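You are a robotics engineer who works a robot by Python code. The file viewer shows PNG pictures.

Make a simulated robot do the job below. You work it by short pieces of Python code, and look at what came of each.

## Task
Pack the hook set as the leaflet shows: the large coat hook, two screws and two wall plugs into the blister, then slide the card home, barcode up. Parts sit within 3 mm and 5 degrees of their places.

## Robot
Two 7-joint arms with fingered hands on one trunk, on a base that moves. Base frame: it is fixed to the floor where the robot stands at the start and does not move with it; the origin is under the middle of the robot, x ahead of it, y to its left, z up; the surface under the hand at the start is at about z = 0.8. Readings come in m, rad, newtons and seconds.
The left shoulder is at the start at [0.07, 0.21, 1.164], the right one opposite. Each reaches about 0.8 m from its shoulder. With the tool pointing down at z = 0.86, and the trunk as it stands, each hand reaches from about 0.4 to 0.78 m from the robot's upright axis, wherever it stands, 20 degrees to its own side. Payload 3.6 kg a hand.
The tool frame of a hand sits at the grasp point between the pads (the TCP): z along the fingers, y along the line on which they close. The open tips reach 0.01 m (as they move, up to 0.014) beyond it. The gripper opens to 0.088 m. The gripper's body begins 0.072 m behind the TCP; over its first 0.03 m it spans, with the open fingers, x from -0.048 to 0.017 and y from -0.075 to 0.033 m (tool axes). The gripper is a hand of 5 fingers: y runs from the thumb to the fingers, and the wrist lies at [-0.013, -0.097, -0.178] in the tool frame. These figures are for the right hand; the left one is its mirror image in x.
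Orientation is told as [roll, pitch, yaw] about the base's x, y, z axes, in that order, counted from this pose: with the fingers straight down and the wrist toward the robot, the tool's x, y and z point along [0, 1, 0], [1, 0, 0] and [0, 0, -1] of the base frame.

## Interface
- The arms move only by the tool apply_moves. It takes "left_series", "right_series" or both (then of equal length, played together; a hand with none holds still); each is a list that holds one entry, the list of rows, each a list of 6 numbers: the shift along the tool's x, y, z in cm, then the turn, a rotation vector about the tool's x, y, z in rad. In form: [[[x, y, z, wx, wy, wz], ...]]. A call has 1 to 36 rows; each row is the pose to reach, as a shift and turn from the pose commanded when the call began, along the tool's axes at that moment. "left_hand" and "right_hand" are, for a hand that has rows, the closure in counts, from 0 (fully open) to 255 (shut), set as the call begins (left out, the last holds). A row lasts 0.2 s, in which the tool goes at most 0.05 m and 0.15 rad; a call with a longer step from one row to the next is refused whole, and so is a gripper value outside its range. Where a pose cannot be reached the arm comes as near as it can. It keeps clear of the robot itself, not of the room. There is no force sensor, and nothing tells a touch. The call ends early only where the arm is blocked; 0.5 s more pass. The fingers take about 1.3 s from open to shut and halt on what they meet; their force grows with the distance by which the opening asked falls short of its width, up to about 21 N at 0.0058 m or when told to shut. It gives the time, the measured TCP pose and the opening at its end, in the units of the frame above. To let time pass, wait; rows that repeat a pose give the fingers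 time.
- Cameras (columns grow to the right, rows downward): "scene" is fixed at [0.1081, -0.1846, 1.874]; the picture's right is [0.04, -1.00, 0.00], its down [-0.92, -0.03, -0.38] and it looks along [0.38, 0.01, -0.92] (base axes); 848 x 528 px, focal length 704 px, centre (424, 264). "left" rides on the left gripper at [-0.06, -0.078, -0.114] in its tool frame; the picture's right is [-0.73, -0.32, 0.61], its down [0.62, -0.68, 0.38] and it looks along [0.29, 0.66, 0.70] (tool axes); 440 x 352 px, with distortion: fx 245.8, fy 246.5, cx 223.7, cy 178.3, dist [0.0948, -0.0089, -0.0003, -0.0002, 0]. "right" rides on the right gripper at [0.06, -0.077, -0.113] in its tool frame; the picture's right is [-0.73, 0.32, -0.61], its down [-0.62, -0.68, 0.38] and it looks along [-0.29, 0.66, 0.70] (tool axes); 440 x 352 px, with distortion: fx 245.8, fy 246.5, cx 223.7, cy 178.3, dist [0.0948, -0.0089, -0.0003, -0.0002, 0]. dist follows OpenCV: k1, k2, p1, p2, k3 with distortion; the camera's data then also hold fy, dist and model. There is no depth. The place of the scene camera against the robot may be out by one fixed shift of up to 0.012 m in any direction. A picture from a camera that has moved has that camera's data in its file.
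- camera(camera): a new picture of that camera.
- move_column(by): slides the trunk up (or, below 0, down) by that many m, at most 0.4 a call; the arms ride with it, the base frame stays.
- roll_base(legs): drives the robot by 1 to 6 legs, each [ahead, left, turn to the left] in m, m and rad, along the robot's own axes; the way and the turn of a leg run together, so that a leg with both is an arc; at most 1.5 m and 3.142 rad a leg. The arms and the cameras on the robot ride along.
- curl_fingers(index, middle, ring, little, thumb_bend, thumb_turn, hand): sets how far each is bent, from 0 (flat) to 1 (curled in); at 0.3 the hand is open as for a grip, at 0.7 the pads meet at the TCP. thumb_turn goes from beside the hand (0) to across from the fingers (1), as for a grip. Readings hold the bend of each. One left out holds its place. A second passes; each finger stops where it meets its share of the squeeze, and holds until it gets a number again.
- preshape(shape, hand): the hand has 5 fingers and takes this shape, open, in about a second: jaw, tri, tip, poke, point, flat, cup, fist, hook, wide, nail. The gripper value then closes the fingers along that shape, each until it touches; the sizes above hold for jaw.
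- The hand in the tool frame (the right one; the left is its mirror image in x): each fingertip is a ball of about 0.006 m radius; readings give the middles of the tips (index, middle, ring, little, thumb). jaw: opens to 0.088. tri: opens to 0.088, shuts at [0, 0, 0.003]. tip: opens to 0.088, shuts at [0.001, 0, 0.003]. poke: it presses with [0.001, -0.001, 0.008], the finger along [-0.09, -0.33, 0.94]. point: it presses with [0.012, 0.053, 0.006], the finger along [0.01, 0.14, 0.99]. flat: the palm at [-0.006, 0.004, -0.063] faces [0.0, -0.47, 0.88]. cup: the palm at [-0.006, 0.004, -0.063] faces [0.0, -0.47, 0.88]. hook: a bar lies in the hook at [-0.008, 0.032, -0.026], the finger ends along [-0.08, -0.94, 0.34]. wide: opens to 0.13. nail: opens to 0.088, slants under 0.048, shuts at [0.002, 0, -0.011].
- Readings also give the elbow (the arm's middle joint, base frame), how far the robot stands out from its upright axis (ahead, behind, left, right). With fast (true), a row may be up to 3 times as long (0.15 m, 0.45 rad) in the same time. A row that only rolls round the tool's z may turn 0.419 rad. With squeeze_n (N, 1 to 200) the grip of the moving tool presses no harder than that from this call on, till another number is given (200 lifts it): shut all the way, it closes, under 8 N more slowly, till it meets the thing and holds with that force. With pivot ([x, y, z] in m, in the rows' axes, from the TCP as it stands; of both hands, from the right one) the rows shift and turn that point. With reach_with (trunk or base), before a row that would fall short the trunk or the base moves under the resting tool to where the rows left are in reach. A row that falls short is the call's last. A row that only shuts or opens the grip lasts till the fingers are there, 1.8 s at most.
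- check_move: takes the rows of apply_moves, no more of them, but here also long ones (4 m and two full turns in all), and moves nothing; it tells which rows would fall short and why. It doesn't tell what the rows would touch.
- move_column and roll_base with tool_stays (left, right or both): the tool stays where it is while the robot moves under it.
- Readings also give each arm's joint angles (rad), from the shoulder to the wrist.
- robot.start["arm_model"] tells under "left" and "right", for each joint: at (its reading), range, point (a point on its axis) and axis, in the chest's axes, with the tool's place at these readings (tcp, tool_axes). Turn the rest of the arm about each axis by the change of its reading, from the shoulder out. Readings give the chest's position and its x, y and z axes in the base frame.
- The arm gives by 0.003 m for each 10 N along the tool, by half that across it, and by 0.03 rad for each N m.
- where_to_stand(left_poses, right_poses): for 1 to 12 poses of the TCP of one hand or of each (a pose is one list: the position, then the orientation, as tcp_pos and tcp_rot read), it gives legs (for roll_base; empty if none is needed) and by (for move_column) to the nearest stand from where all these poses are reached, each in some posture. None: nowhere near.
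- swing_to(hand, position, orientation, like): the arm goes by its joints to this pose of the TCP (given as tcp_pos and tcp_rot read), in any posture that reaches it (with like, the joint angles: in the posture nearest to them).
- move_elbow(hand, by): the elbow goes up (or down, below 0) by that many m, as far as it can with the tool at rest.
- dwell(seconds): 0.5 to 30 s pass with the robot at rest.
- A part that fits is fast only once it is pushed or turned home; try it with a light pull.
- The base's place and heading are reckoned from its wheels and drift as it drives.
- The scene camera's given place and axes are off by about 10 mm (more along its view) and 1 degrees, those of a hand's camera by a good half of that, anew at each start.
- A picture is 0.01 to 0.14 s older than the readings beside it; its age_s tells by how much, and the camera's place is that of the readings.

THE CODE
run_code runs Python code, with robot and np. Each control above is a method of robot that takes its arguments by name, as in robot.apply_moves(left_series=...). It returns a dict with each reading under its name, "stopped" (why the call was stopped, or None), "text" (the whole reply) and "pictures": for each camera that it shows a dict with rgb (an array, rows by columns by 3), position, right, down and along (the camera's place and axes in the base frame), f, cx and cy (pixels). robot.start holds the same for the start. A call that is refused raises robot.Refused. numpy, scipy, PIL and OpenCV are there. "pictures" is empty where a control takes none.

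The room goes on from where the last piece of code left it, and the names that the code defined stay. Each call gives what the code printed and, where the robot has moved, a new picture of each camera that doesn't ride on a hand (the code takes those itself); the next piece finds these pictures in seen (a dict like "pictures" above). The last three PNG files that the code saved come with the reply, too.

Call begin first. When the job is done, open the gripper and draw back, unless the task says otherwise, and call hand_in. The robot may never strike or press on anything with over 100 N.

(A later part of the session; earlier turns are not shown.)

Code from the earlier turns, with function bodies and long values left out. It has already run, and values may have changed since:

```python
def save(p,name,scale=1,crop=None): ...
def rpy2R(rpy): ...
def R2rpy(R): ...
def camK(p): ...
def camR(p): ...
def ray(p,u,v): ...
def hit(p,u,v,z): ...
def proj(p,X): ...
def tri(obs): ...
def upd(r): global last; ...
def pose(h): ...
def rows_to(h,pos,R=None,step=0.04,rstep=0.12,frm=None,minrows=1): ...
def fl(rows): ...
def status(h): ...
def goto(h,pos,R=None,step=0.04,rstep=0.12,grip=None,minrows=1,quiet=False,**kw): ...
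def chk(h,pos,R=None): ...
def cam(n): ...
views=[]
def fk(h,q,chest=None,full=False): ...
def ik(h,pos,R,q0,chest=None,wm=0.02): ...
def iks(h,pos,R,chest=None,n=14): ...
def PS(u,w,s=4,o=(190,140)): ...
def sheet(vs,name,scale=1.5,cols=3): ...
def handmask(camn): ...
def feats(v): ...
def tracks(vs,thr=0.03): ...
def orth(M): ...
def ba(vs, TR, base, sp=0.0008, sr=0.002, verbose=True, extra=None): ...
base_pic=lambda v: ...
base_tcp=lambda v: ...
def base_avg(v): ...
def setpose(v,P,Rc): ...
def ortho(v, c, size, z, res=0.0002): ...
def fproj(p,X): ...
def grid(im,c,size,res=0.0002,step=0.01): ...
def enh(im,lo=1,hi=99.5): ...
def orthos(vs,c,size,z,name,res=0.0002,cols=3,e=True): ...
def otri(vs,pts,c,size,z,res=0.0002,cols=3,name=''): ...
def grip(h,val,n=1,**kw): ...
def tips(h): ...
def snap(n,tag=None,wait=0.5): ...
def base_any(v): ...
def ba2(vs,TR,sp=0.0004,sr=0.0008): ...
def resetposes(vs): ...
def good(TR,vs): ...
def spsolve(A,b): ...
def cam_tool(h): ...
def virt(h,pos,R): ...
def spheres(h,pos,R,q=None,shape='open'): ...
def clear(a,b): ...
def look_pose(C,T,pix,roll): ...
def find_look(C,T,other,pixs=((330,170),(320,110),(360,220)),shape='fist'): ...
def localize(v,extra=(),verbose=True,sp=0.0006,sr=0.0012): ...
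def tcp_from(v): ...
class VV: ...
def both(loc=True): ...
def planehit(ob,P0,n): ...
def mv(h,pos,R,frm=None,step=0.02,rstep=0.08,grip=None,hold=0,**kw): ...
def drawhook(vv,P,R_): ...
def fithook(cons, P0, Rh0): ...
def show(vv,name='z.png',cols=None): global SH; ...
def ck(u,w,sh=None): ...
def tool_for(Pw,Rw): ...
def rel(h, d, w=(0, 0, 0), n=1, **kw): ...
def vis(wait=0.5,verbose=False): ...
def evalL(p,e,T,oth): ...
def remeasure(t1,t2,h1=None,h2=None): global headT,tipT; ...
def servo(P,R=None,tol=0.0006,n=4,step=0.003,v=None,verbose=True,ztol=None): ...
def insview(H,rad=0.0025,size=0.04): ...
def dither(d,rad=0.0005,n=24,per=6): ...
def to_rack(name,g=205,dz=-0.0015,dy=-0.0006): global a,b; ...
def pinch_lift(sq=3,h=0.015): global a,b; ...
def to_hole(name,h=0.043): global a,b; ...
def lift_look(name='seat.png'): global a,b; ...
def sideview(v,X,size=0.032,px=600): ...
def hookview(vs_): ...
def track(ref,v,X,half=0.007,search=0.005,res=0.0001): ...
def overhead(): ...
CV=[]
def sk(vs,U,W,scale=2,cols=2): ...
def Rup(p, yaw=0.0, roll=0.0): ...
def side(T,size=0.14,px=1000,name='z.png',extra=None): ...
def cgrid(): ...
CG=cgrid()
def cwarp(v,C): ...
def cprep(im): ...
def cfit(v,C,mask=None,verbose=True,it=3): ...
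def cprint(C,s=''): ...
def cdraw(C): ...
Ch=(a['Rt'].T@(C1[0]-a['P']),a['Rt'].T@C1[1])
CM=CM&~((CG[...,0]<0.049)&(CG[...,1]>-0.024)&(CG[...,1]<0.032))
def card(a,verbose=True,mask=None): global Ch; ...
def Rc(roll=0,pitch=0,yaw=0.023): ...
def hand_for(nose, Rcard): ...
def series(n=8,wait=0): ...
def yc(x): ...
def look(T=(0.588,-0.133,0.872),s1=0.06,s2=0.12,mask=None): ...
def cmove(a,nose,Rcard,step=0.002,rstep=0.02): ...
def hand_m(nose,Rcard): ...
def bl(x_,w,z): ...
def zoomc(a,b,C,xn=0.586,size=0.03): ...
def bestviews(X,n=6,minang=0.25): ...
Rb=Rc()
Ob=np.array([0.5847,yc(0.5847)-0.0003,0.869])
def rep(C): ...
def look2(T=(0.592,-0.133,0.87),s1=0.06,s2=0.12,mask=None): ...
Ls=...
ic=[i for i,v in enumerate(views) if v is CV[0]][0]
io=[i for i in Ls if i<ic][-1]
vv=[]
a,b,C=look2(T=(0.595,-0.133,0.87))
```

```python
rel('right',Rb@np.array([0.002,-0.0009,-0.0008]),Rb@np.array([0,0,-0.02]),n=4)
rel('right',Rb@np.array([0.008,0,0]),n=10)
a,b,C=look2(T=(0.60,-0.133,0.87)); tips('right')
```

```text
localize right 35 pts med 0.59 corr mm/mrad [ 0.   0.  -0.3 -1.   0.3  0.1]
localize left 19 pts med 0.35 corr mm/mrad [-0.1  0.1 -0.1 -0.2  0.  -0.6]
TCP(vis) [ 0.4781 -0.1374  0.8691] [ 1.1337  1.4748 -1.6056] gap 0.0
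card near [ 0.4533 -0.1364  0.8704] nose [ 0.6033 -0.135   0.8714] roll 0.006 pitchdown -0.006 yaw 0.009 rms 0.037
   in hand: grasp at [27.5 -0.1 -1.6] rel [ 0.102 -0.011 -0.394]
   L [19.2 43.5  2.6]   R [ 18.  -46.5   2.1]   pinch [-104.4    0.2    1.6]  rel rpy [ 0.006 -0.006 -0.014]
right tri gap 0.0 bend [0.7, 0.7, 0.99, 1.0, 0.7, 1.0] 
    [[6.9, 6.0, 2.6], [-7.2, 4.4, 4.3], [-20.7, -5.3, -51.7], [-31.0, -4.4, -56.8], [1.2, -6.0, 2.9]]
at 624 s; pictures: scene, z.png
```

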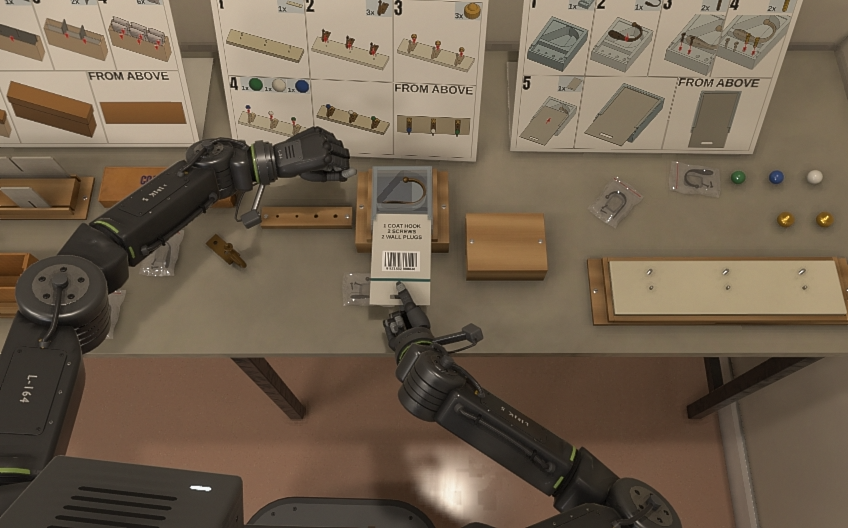

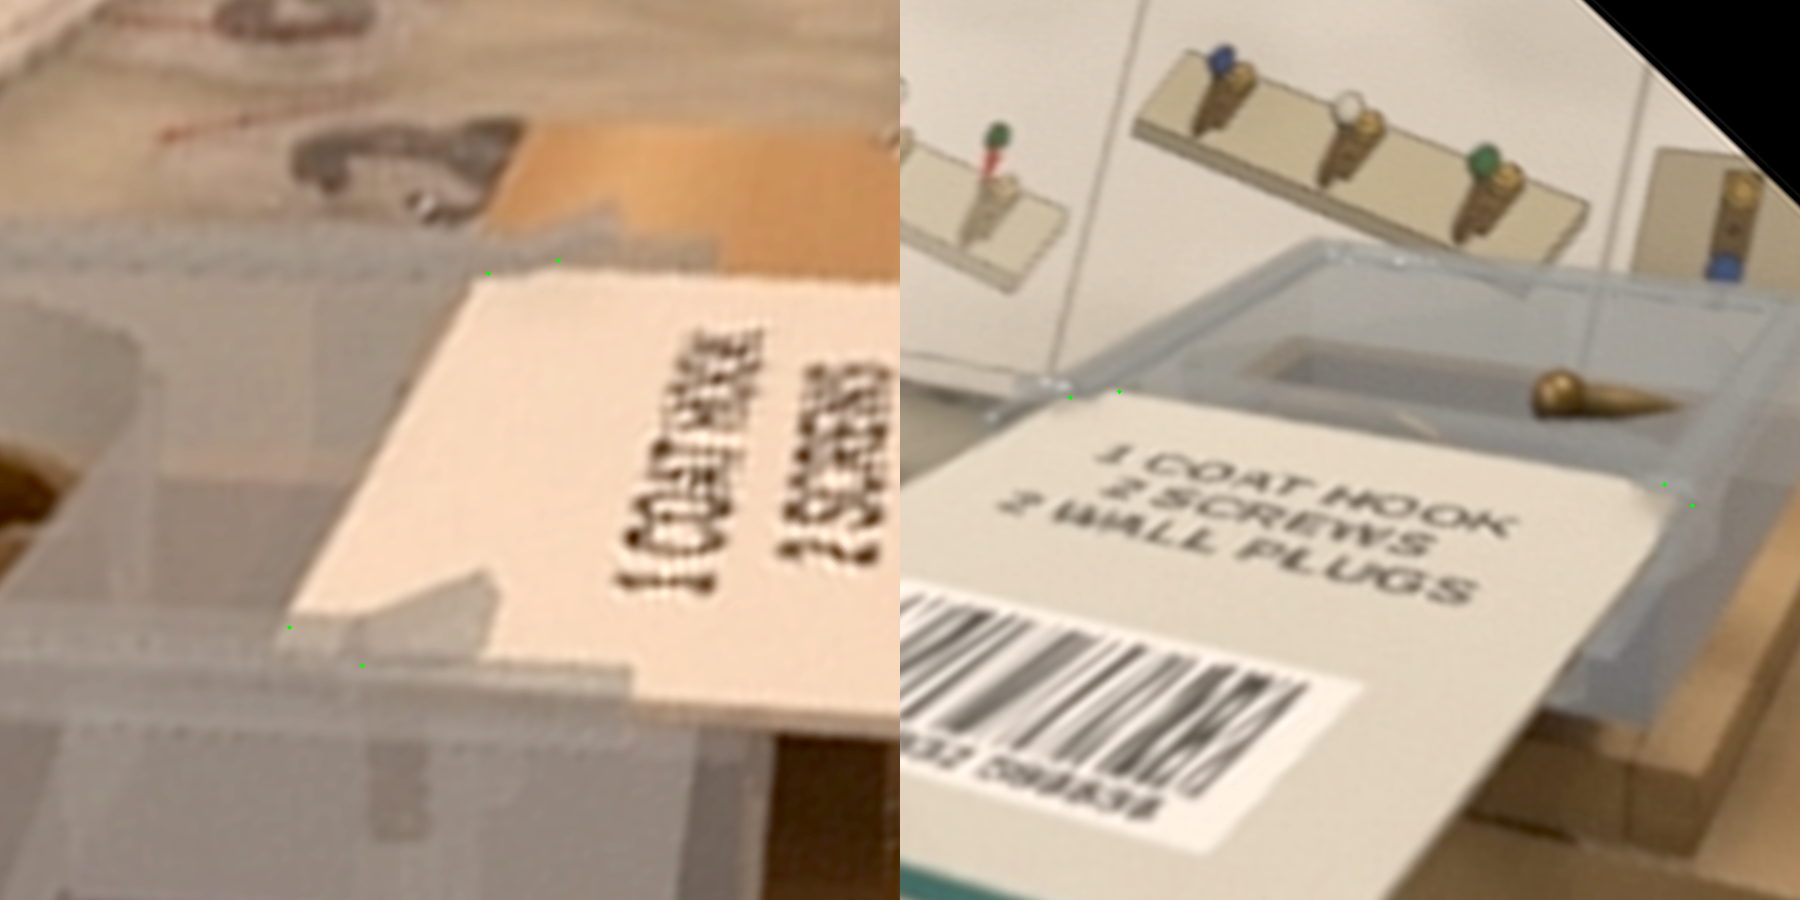

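```python
def cs(C): 
    return Rb.T@(C[0]+C[1]@[0.15,0,0]-Ob)*1000, Rb.T@(C[0]+C[1]@[0.027,0,0]-Ob)*1000
def slide(C,ds,w0=-0.8,z0=2.0,step=0.001):
    n,p=cs(C); d=np.array([ds,np.clip((w0-p[1])*0.7,-1,1),np.clip((z0-p[2])*0.7,-1,1)])/1000
    rel('right',Rb@d,n=int(max(2,np.ceil(ds/1000/step))))
    a=vis(); C2=card(a,verbose=False); g=(Ch[1].T@(np.array([0,0,0.003])-Ch[0])*1000)
    print('cmd',(d*1000).round(1),'adv %.1f'%(cs(C2)[0][0]-n[0]),'grasp',g.round(1),end=''); rep(C2); return C2,cs(C2)[0][0]-n[0]
for i in range(3):
    C,adv=slide(C,12)
    if adv<9: break
a,b,C=look2(T=(0.625,-0.133,0.87),s1=0.11,s2=0.14); tips('right')
```

```text
cmd [12.  -0.7  0.3] adv 13.0 grasp [27.4 -0.2 -1.6]   L [32.  44.1  2.3]   R [ 31.3 -45.9   1.8]   pinch [-91.4   0.1   1.2]  rel rpy [ 0.006 -0.007 -0.008]
cmd [12.  -0.7  0.6] adv 11.9 grasp [26.9 -0.3 -1.3]   L [43.2 44.3  2.3]   R [ 43.9 -45.7   1.9]   pinch [-79.4  -1.7   1. ]  rel rpy [ 0.004 -0.009  0.008]
cmd [12.   0.6  0.7] adv 13.3 grasp [26.4 -0.8 -0.9]   L [57.1 44.6  1.9]   R [ 56.5 -45.4   1.5]   pinch [-66.2   0.5   1.6]  rel rpy [ 0.005 -0.001 -0.007]
localize right 46 pts med 0.53 corr mm/mrad [ 0.4 -0.   0.2 -1.5 -0.3 -0.1]
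localize left 17 pts med 0.37 corr mm/mrad [-0.  -0.  -0.3  0.2  0.2 -0.2]
TCP(vis) [ 0.5153 -0.1369  0.8698] [ 1.1354  1.476  -1.6041] gap 0.0
card near [ 0.4915 -0.1354  0.8707] nose [ 0.6414 -0.133   0.8707] roll 0.006 pitchdown -0.000 yaw 0.016 rms 0.049
   in hand: grasp at [26.6 -0.7 -1. ] rel [ 0.1   -0.005 -0.386]
   L [57.1 44.6  2. ]   R [ 56.4 -45.4   1.5]   pinch [-66.3   0.4   1.7]  rel rpy [ 0.006 -0.    -0.007]
right tri gap 0.0 bend [0.7, 0.7, 0.99, 1.0, 0.7, 1.0] 
    [[6.9, 6.0, 2.6], [-7.2, 4.4, 4.3], [-20.7, -5.3, -51.7], [-31.0, -4.4, -56.8], [0.9, -6.0, 3.9]]
at 635 s; pictures: scene, z.png
```

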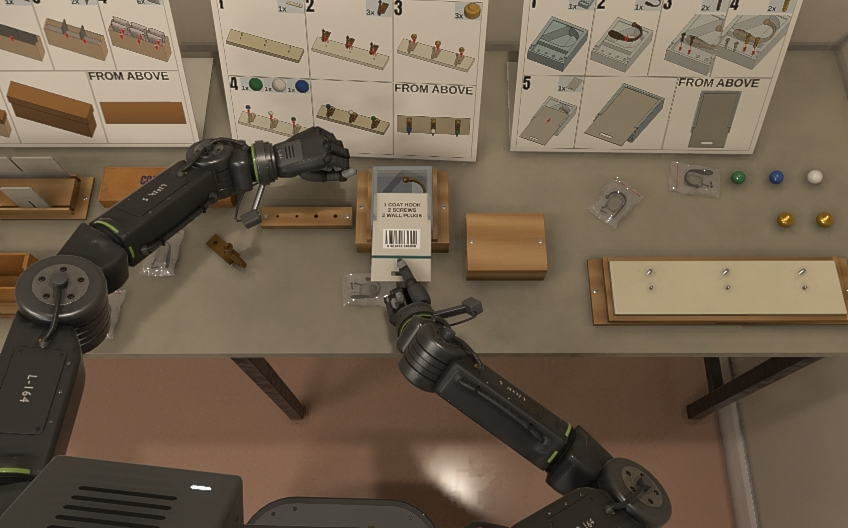

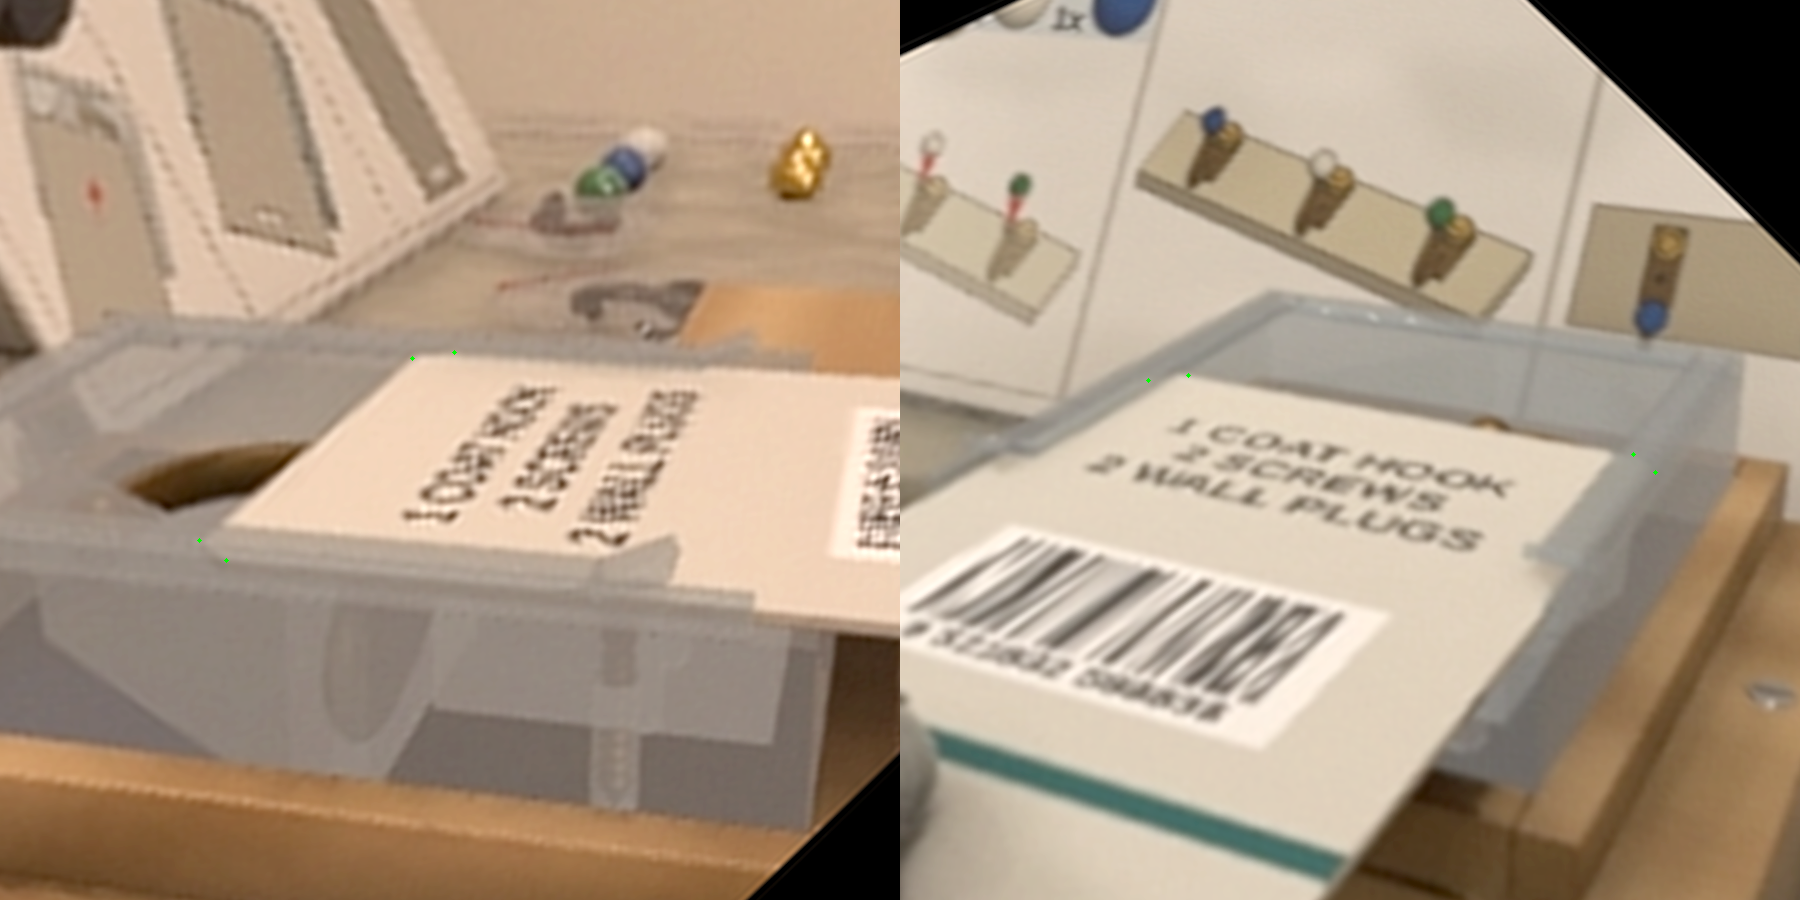

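```python
CM0=CM.copy(); CM=CM0&(np.abs(CG[...,1])<0.034)
for i in range(3):
    C,adv=slide(C,11.5,w0=-0.4,z0=1.9)
    if adv<8.5: break
a,b,C=look2(T=(0.635,-0.133,0.87),s1=0.15,s2=0.15); tips('right')
```

```text
cmd [11.5 -0.6  0.1] adv 10.5 grasp [27.  -0.3 -1.3]   L [67.1 44.3  2. ]   R [ 67.3 -45.7   1.6]   pinch [-55.8  -0.9   2.2]  rel rpy [0.005 0.003 0.002]
cmd [11.5  0.4 -0.2] adv 10.4 grasp [27.5 -0.1 -1.9]   L [77.  45.4  2.3]   R [ 78.2 -44.6   2.2]   pinch [-45.4  -1.1   2.1]  rel rpy [ 0.001 -0.001  0.012]
cmd [11.5  0.5 -0.2] adv 12.1 grasp [27.1 -0.3 -1.7]   L [89.5 45.6  2.7]   R [ 89.8 -44.4   2. ]   pinch [-33.3   0.2   2.5]  rel rpy [0.008 0.002 0.004]
localize right 44 pts med 0.55 corr mm/mrad [-0.2 -0.1  0.6 -1.5 -0.8  0.9]
localize left 19 pts med 0.43 corr mm/mrad [-0.1  0.3 -0.2  0.2  0.3 -0.2]
TCP(vis) [ 0.5487 -0.136   0.8699] [ 1.1303  1.4757 -1.6105] gap 0.0
card near [ 0.5244 -0.1352  0.8715] nose [ 0.6744 -0.1312  0.8713] roll 0.008 pitchdown 0.001 yaw 0.026 rms 0.032
   in hand: grasp at [27.1 -0.4 -1.7] rel [ 0.103 -0.005 -0.374]
   L [89.5 45.7  2.6]   R [ 89.9 -44.3   1.9]   pinch [-33.3   0.2   2.4]  rel rpy [0.008 0.001 0.003]
right tri gap 0.0 bend [0.69, 0.7, 0.99, 1.0, 0.7, 1.0] 
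    [[8.1, 5.4, 4.3], [-7.2, 4.4, 4.3], [-20.7, -5.3, -51.7], [-31.0, -4.4, -56.8], [0.6, -6.6, 3.0]]
at 645 s; pictures: scene, z.png
```

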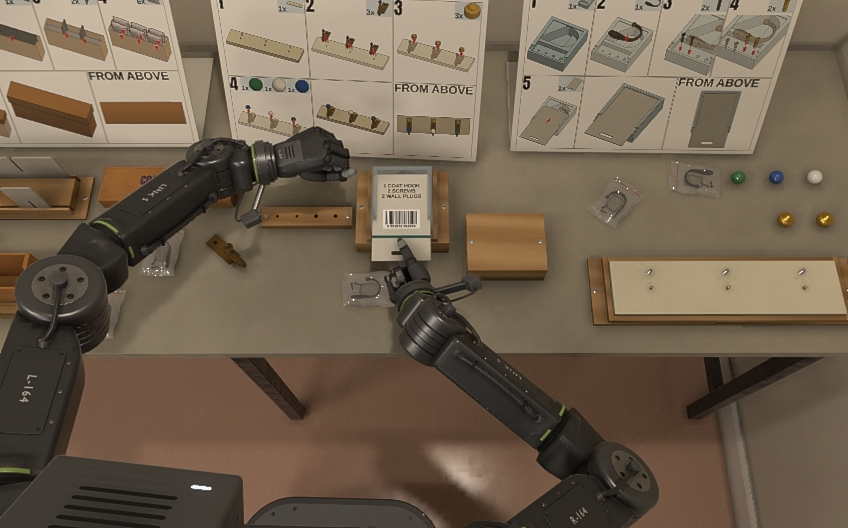

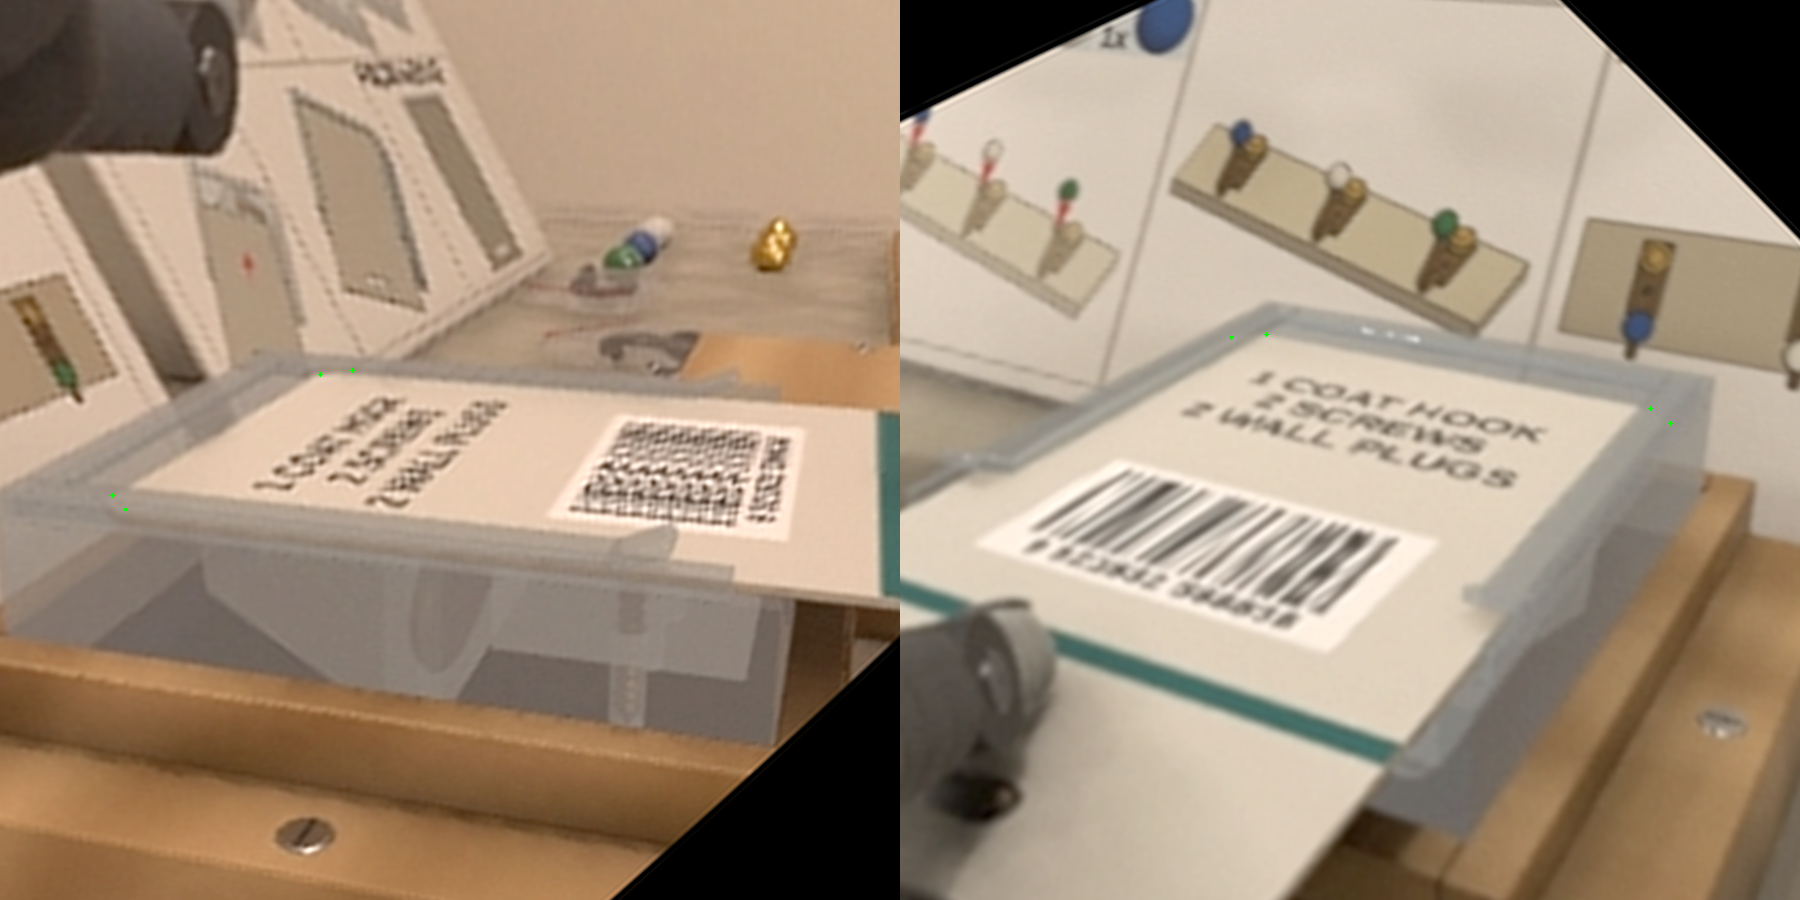

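```python
for ds in (4,4,2.5,2):
    C,adv=slide(C,ds,w0=0.0,z0=2.1,step=0.0006)
    if adv<ds-2.2 or cs(C)[0][0]>102.5: break
a,b,C=look2(T=(0.635,-0.133,0.87),s1=0.15,s2=0.15); tips('right')
```

```text
cmd [ 4.  -0.2 -0.2] adv 5.2 grasp [27.  -0.1 -2. ]   L [95.  44.4  2.6]   R [ 94.7 -45.6   2.5]   pinch [-28.1  -0.3   1.7]  rel rpy [ 0.001 -0.007 -0.003]
cmd [4.  0.2 0.3] adv 2.6 grasp [27.2 -0.5 -1.8]   L [97.5 44.4  1.9]   R [ 97.3 -45.6   2.1]   pinch [-25.6  -0.3   3. ]  rel rpy [-0.002  0.008 -0.003]
cmd [ 2.5  0.2 -0.6] adv 3.4 grasp [27.5 -0.4 -2.1]   L [100.9  44.5   1.7]   R [100.7 -45.5   1.8]   pinch [-22.2  -0.3   2. ]  rel rpy [-0.001  0.002 -0.002]
cmd [2.  0.2 0. ] adv 0.8 grasp [27.3 -0.5 -2. ]   L [101.5  45.5   2.1]   R [101.6 -44.5   1.9]   pinch [-21.4   0.3   2. ]  rel rpy [0.002 0.    0.001]
localize right 35 pts med 0.50 corr mm/mrad [ 0.1 -0.2  0.2 -1.6 -0.3  0.2]
localize left 16 pts med 0.41 corr mm/mrad [-0.   0.3 -0.2  0.   0.2  0.1]
TCP(vis) [ 0.5611 -0.1354  0.8691] [ 1.1383  1.4756 -1.6017] gap 0.0
card near [ 0.5366 -0.1345  0.871 ] nose [ 0.6866 -0.1311  0.8709] roll 0.005 pitchdown 0.000 yaw 0.023 rms 0.031
   in hand: grasp at [27.2 -0.4 -1.9] rel [ 0.1   -0.005 -0.379]
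   L [101.9  45.5   2.1]   R [101.9 -44.5   1.7]   pinch [-21.1   0.5   2. ]  rel rpy [0.005 0.    0.   ]
right tri gap 0.0 bend [0.7, 0.7, 0.99, 1.0, 0.7, 1.0] 
    [[7.1, 4.5, 3.3], [-8.0, 4.0, 4.4], [-20.7, -5.3, -51.7], [-31.0, -4.4, -56.8], [-0.3, -6.3, 3.3]]
at 652 s; pictures: scene, z.png
```

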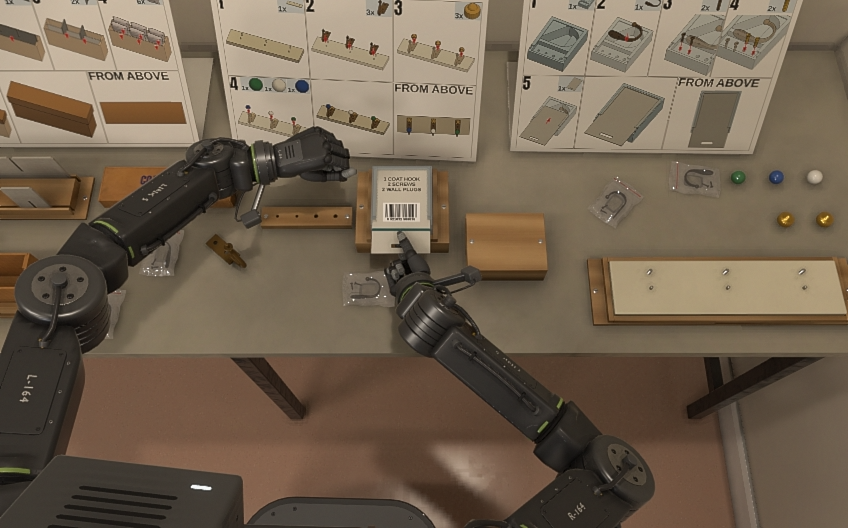

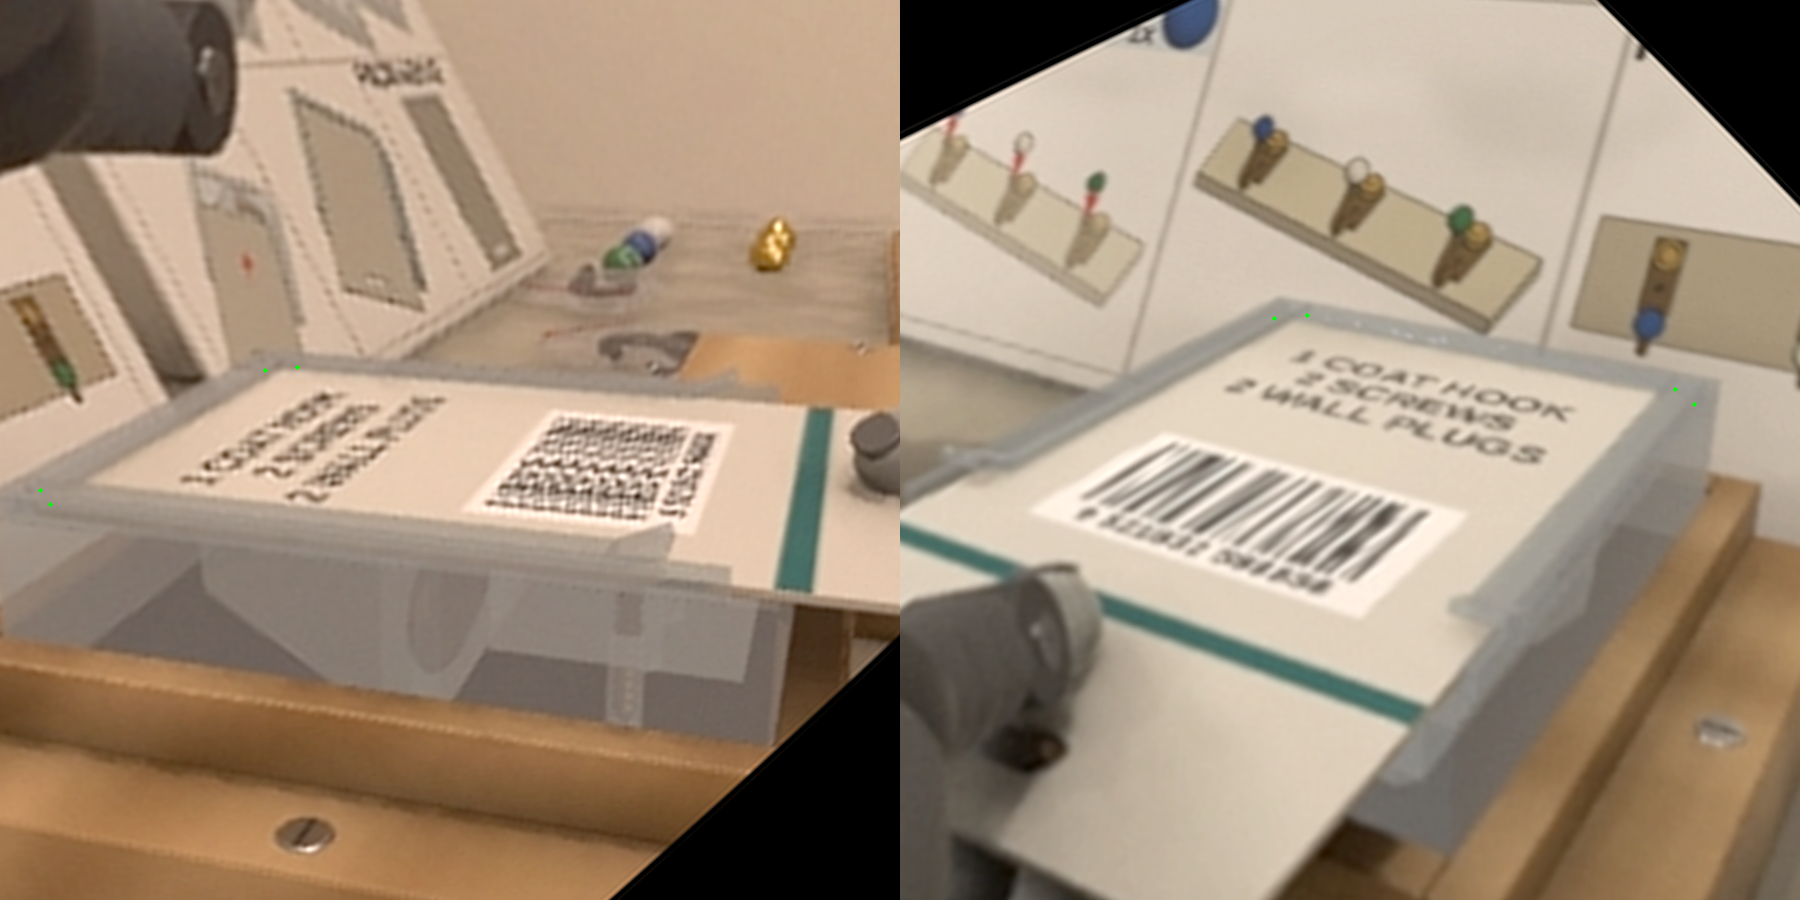

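```python
b_prev=b
C,adv=slide(C,1.5,w0=0.3,z0=2.0,step=0.0004)
a,b=both(); C=card(a); rep(C); tips('right')
vv=[sideview(v,bl(0.587,0.045,0.862),0.045,600) for v in (b_prev,b)]+[sideview(b,bl(0.68,0.045,0.868),0.045,600)]
for x in vv[:2]:
    for z in (0.8664,0.8567,0.848,0.84): x.dot(np.r_[0.598,-0.1033,z])
cdraw(C)(vv[2]); show(vv)
```

```text
cmd [ 1.5 -0.2  0. ] adv 0.7 grasp [27.3 -0.7 -1.7]   L [102.6  45.9   2. ]   R [102.7 -44.1   1.8]   pinch [-20.3   0.7   1.9]  rel rpy [0.002 0.    0.001]
localize right 44 pts med 0.42 corr mm/mrad [-0.2 -0.  -0.1 -1.2  0.1  0.6]
localize left 19 pts med 0.51 corr mm/mrad [-0.1  0.3 -0.  -0.   0.3 -0.1]
TCP(vis) [ 0.5619 -0.1355  0.8693] [ 1.142   1.4749 -1.5977] gap 0.0
card near [ 0.5373 -0.1343  0.8709] nose [ 0.6873 -0.1307  0.8708] roll 0.002 pitchdown 0.000 yaw 0.024 rms 0.031
   in hand: grasp at [27.3 -0.7 -1.7] rel [ 0.098 -0.005 -0.378]
   L [102.6  45.9   1.9]   R [102.7 -44.1   1.7]   pinch [-20.3   0.8   1.9]  rel rpy [0.002 0.    0.001]
right tri gap 0.0 bend [0.7, 0.7, 0.99, 1.0, 0.7, 1.0] 
    [[7.1, 4.5, 3.3], [-8.0, 4.0, 4.4], [-20.7, -5.3, -51.7], [-31.0, -4.4, -56.8], [-0.3, -6.3, 3.3]]
at 654 s; pictures: scene, z.png
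```

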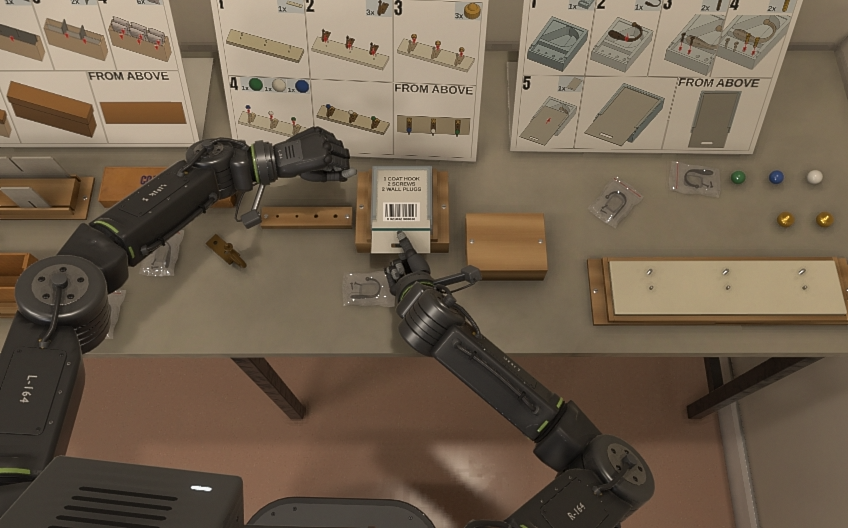

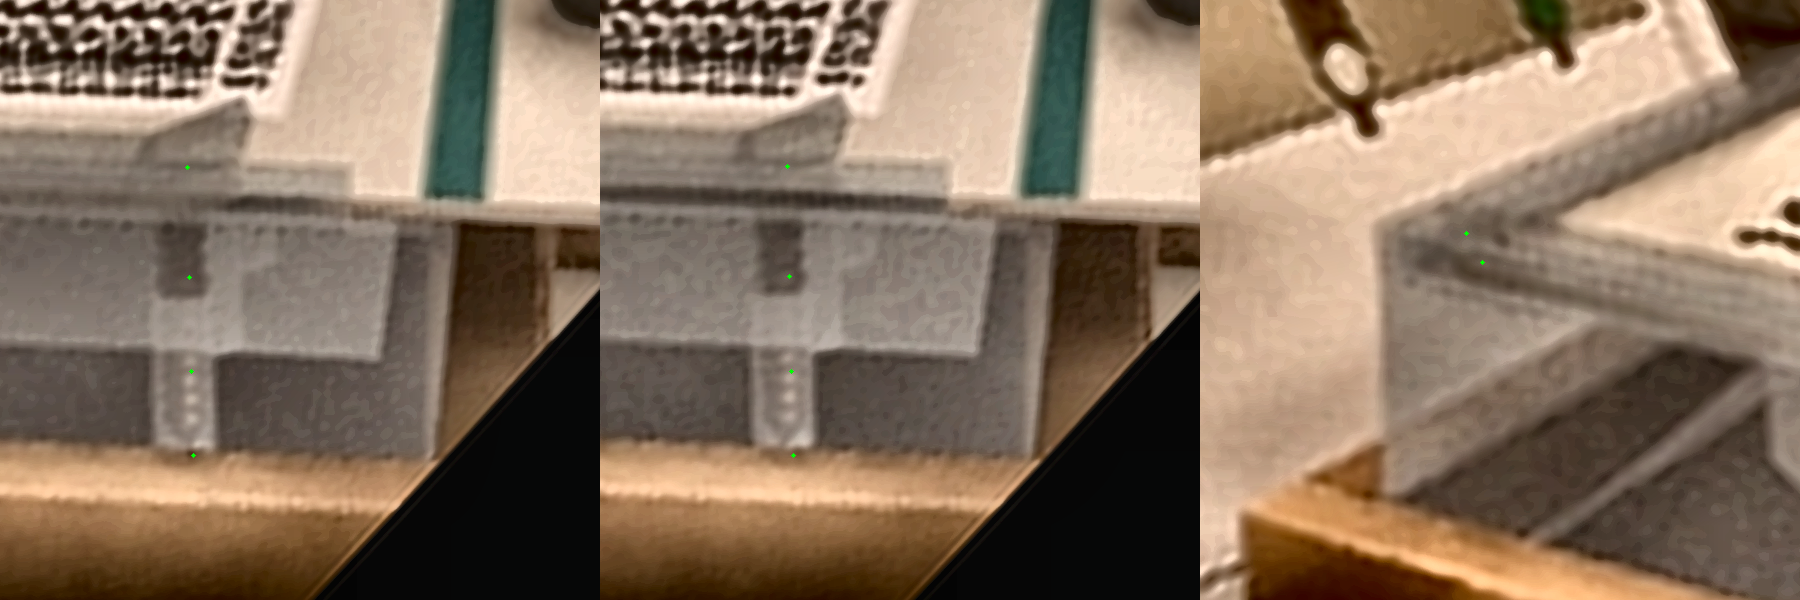

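```python
b_prev=b; a_prev=a
rel('right',Rb@np.array([0.002,-0.0003,0]),n=6)
a,b=both(); C=card(a); rep(C); tips('right')
vv=[sideview(v,bl(0.585,0.045,0.864),0.035,800) for v in (b_prev,b)]
for x in vv[:2]:
    for z in (0.8664,0.8567): x.dot(np.r_[0.598,-0.1033,z])
show(vv)
```

```text
localize right 45 pts med 0.51 corr mm/mrad [-0.6  0.3 -0.7 -0.8  1.   1.3]
localize left 20 pts med 0.49 corr mm/mrad [ 0.   0.  -0.   0.1  0.2  0.1]
TCP(vis) [ 0.5633 -0.1357  0.8699] [ 1.126   1.4748 -1.6135] gap 0.0
card near [ 0.5375 -0.1342  0.8715] nose [ 0.6874 -0.1305  0.8709] roll 0.001 pitchdown 0.004 yaw 0.025 rms 0.031
   in hand: grasp at [28.6 -1.  -1.5] rel [ 0.097 -0.003 -0.377]
   L [102.7  46.1   1.9]   R [102.9 -43.9   1.8]   pinch [-20.2   0.9   2.3]  rel rpy [0.001 0.004 0.002]
right tri gap 0.0 bend [0.7, 0.7, 0.99, 1.0, 0.7, 1.0] 
    [[7.1, 4.5, 3.3], [-8.0, 4.0, 4.4], [-20.7, -5.3, -51.7], [-31.0, -4.4, -56.8], [-0.3, -6.3, 3.3]]
at 656 s; pictures: scene, z.png
```

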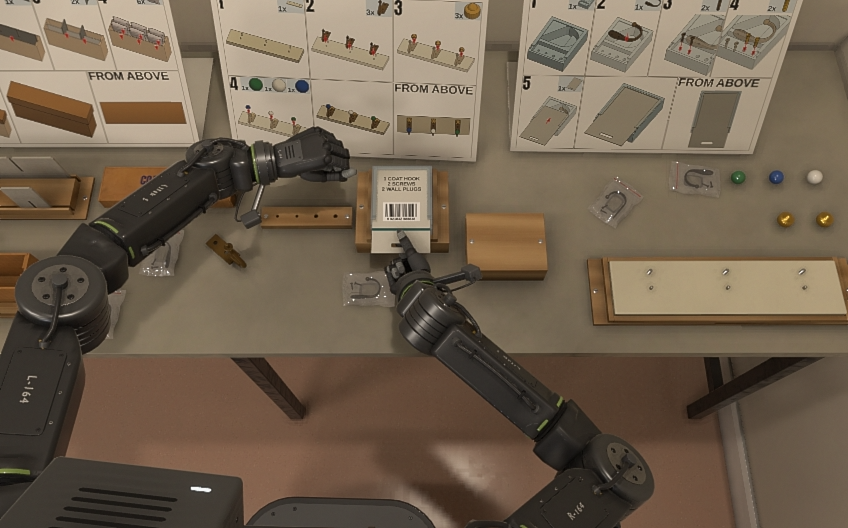

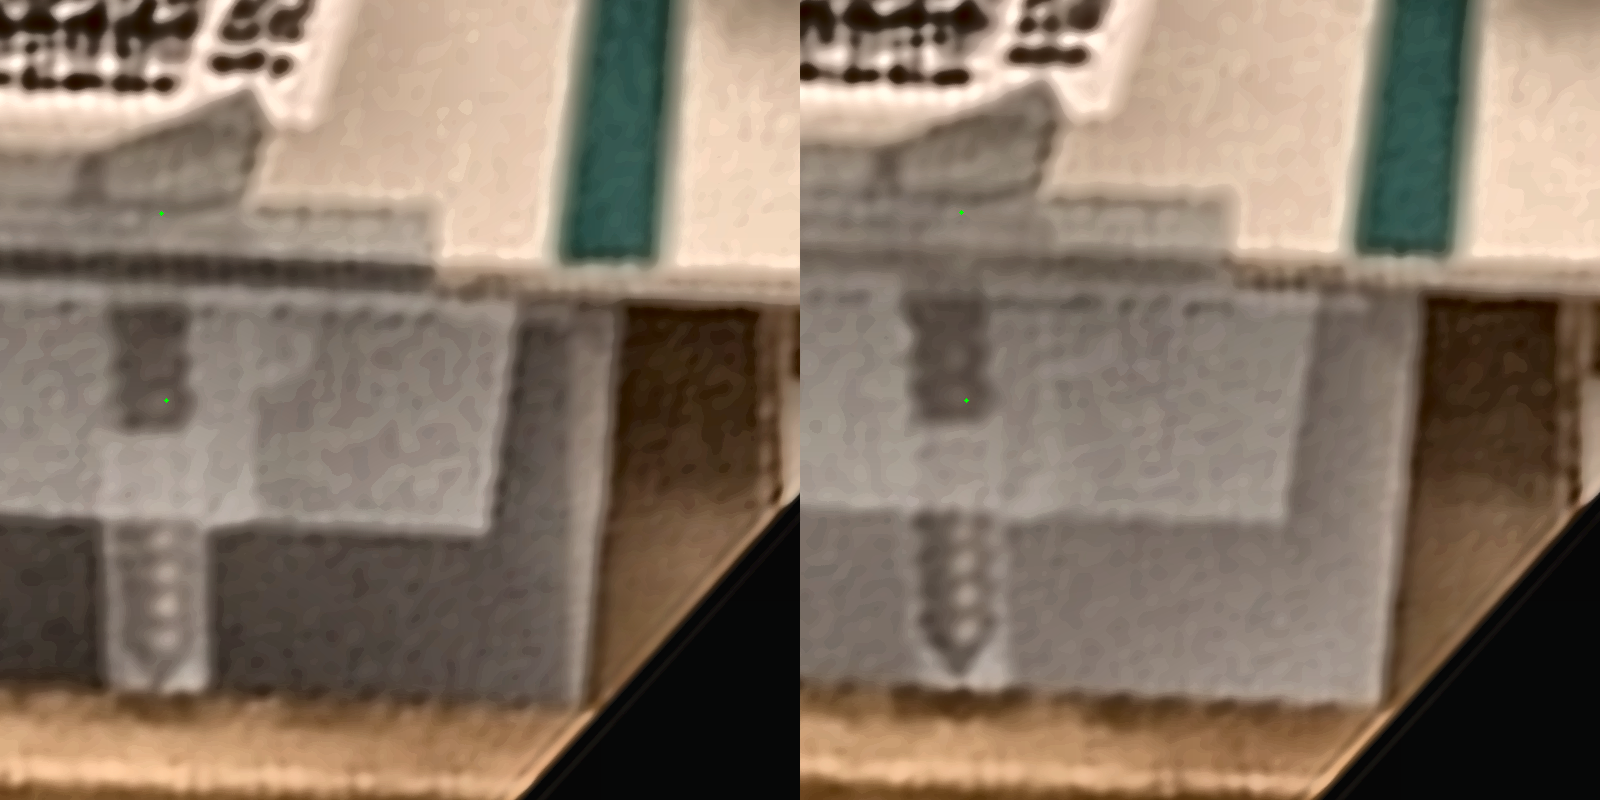

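```python
b_up=b
rel('right',Rb@np.array([-0.0006,0,-0.0006]),n=6)
grip('right',255,squeeze_n=2.5); upd(robot.dwell(seconds=0.8))
grip('right',255,squeeze_n=1.5); upd(robot.dwell(seconds=0.8))
a,b=both(); C=card(a); rep(C); tips('right')
vv=[sideview(v,bl(0.585,0.045,0.864),0.035,800) for v in (b_prev,b)]
for x in vv[:2]:
    for z in (0.8664,0.8567): x.dot(np.r_[0.598,-0.1033,z])
show(vv)
```

```text
localize right 39 pts med 0.62 corr mm/mrad [-0.4 -0.5  0.3 -1.5 -0.2  0.4]
localize left 19 pts med 0.46 corr mm/mrad [-0.1  0.2 -0.2  0.2  0.3 -0.1]
TCP(vis) [ 0.564  -0.1362  0.869 ] [ 1.1381  1.476  -1.6011] gap 0.0
card near [ 0.537  -0.1352  0.8711] nose [ 0.6869 -0.1313  0.871 ] roll 0.001 pitchdown 0.001 yaw 0.026 rms 0.029
   in hand: grasp at [29.7 -0.6 -2.2] rel [ 0.096 -0.004 -0.377]
   L [102.1  45.3   2. ]   R [102.4 -44.7   1.9]   pinch [-20.8  -0.1   2.1]  rel rpy [0.001 0.001 0.003]
right tri gap 0.0 bend [0.7, 0.7, 0.97, 0.98, 0.7, 1.0] 
    [[7.7, 4.5, 3.0], [-7.8, 3.2, 3.6], [-21.3, -5.4, -48.6], [-30.0, -6.0, -53.5], [-0.1, -6.9, 2.4]]
at 661 s; pictures: scene, z.png
```

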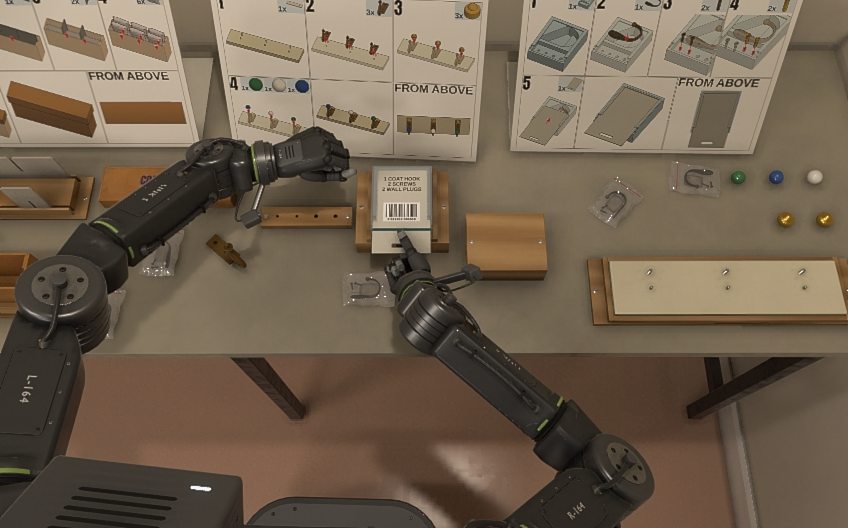

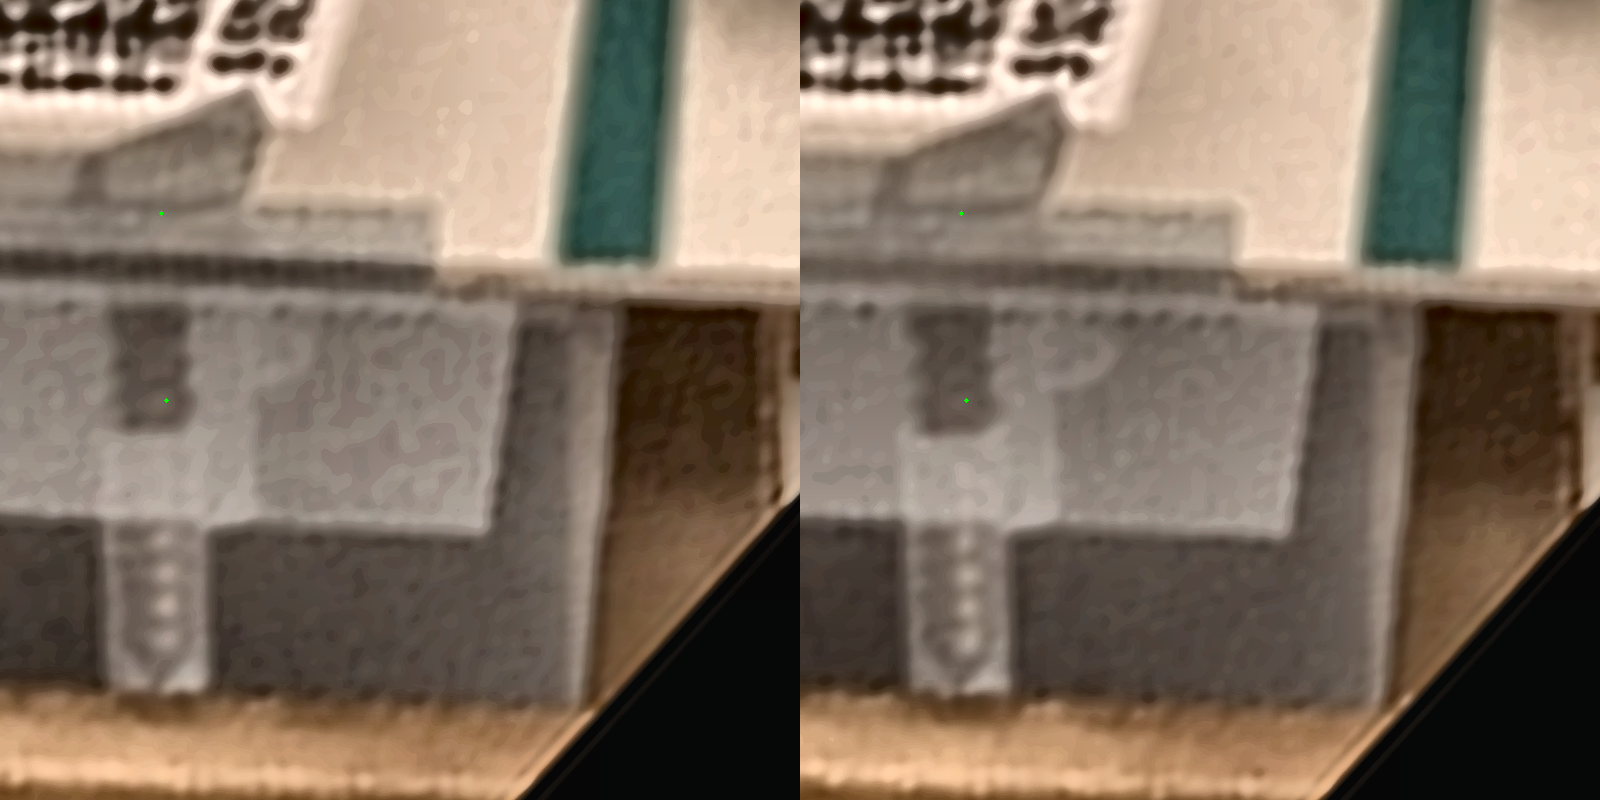

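```python
grip('right',238,n=2); upd(robot.dwell(seconds=0.8))
a,b=both(); tips('right'); print(a['tips'][[0,1,4]])
C=cfit(a,C); rep(C)
vv=[sideview(b,bl(0.58,0.03,0.864),0.05,800),VV(a,bl(0.57,0,0.868),0.09,800)]
show(vv)
```

```text
localize right 43 pts med 0.50 corr mm/mrad [-0.3 -0.3 -0.2 -1.7  0.2  0.5]
localize left 21 pts med 0.41 corr mm/mrad [-0.1  0.2 -0.1  0.2  0.2  0. ]
TCP(vis) [ 0.5644 -0.1361  0.869 ] [ 1.1332  1.4757 -1.6071] gap 0.0051
right tri gap 0.0051 bend [0.67, 0.67, 0.96, 0.97, 0.68, 1.0] 
    [[8.3, 9.4, 3.1], [-6.4, 10.6, 3.4], [-21.1, -6.0, -48.2], [-30.4, -6.6, -53.4], [-0.4, -10.1, 4.0]]
[[ 0.5705 -0.1434  0.8603]
 [ 0.565  -0.1299  0.8578]
 [ 0.568  -0.1332  0.8789]]
card near [ 0.5368 -0.1352  0.8713] nose [ 0.6867 -0.1315  0.8709] roll 0.003 pitchdown 0.002 yaw 0.025 rms 0.044
   L [102.   45.1   2.1]   R [102.1 -44.9   1.8]   pinch [-20.9  -0.1   2.2]  rel rpy [0.003 0.002 0.002]
at 663 s; pictures: scene, z.png
```

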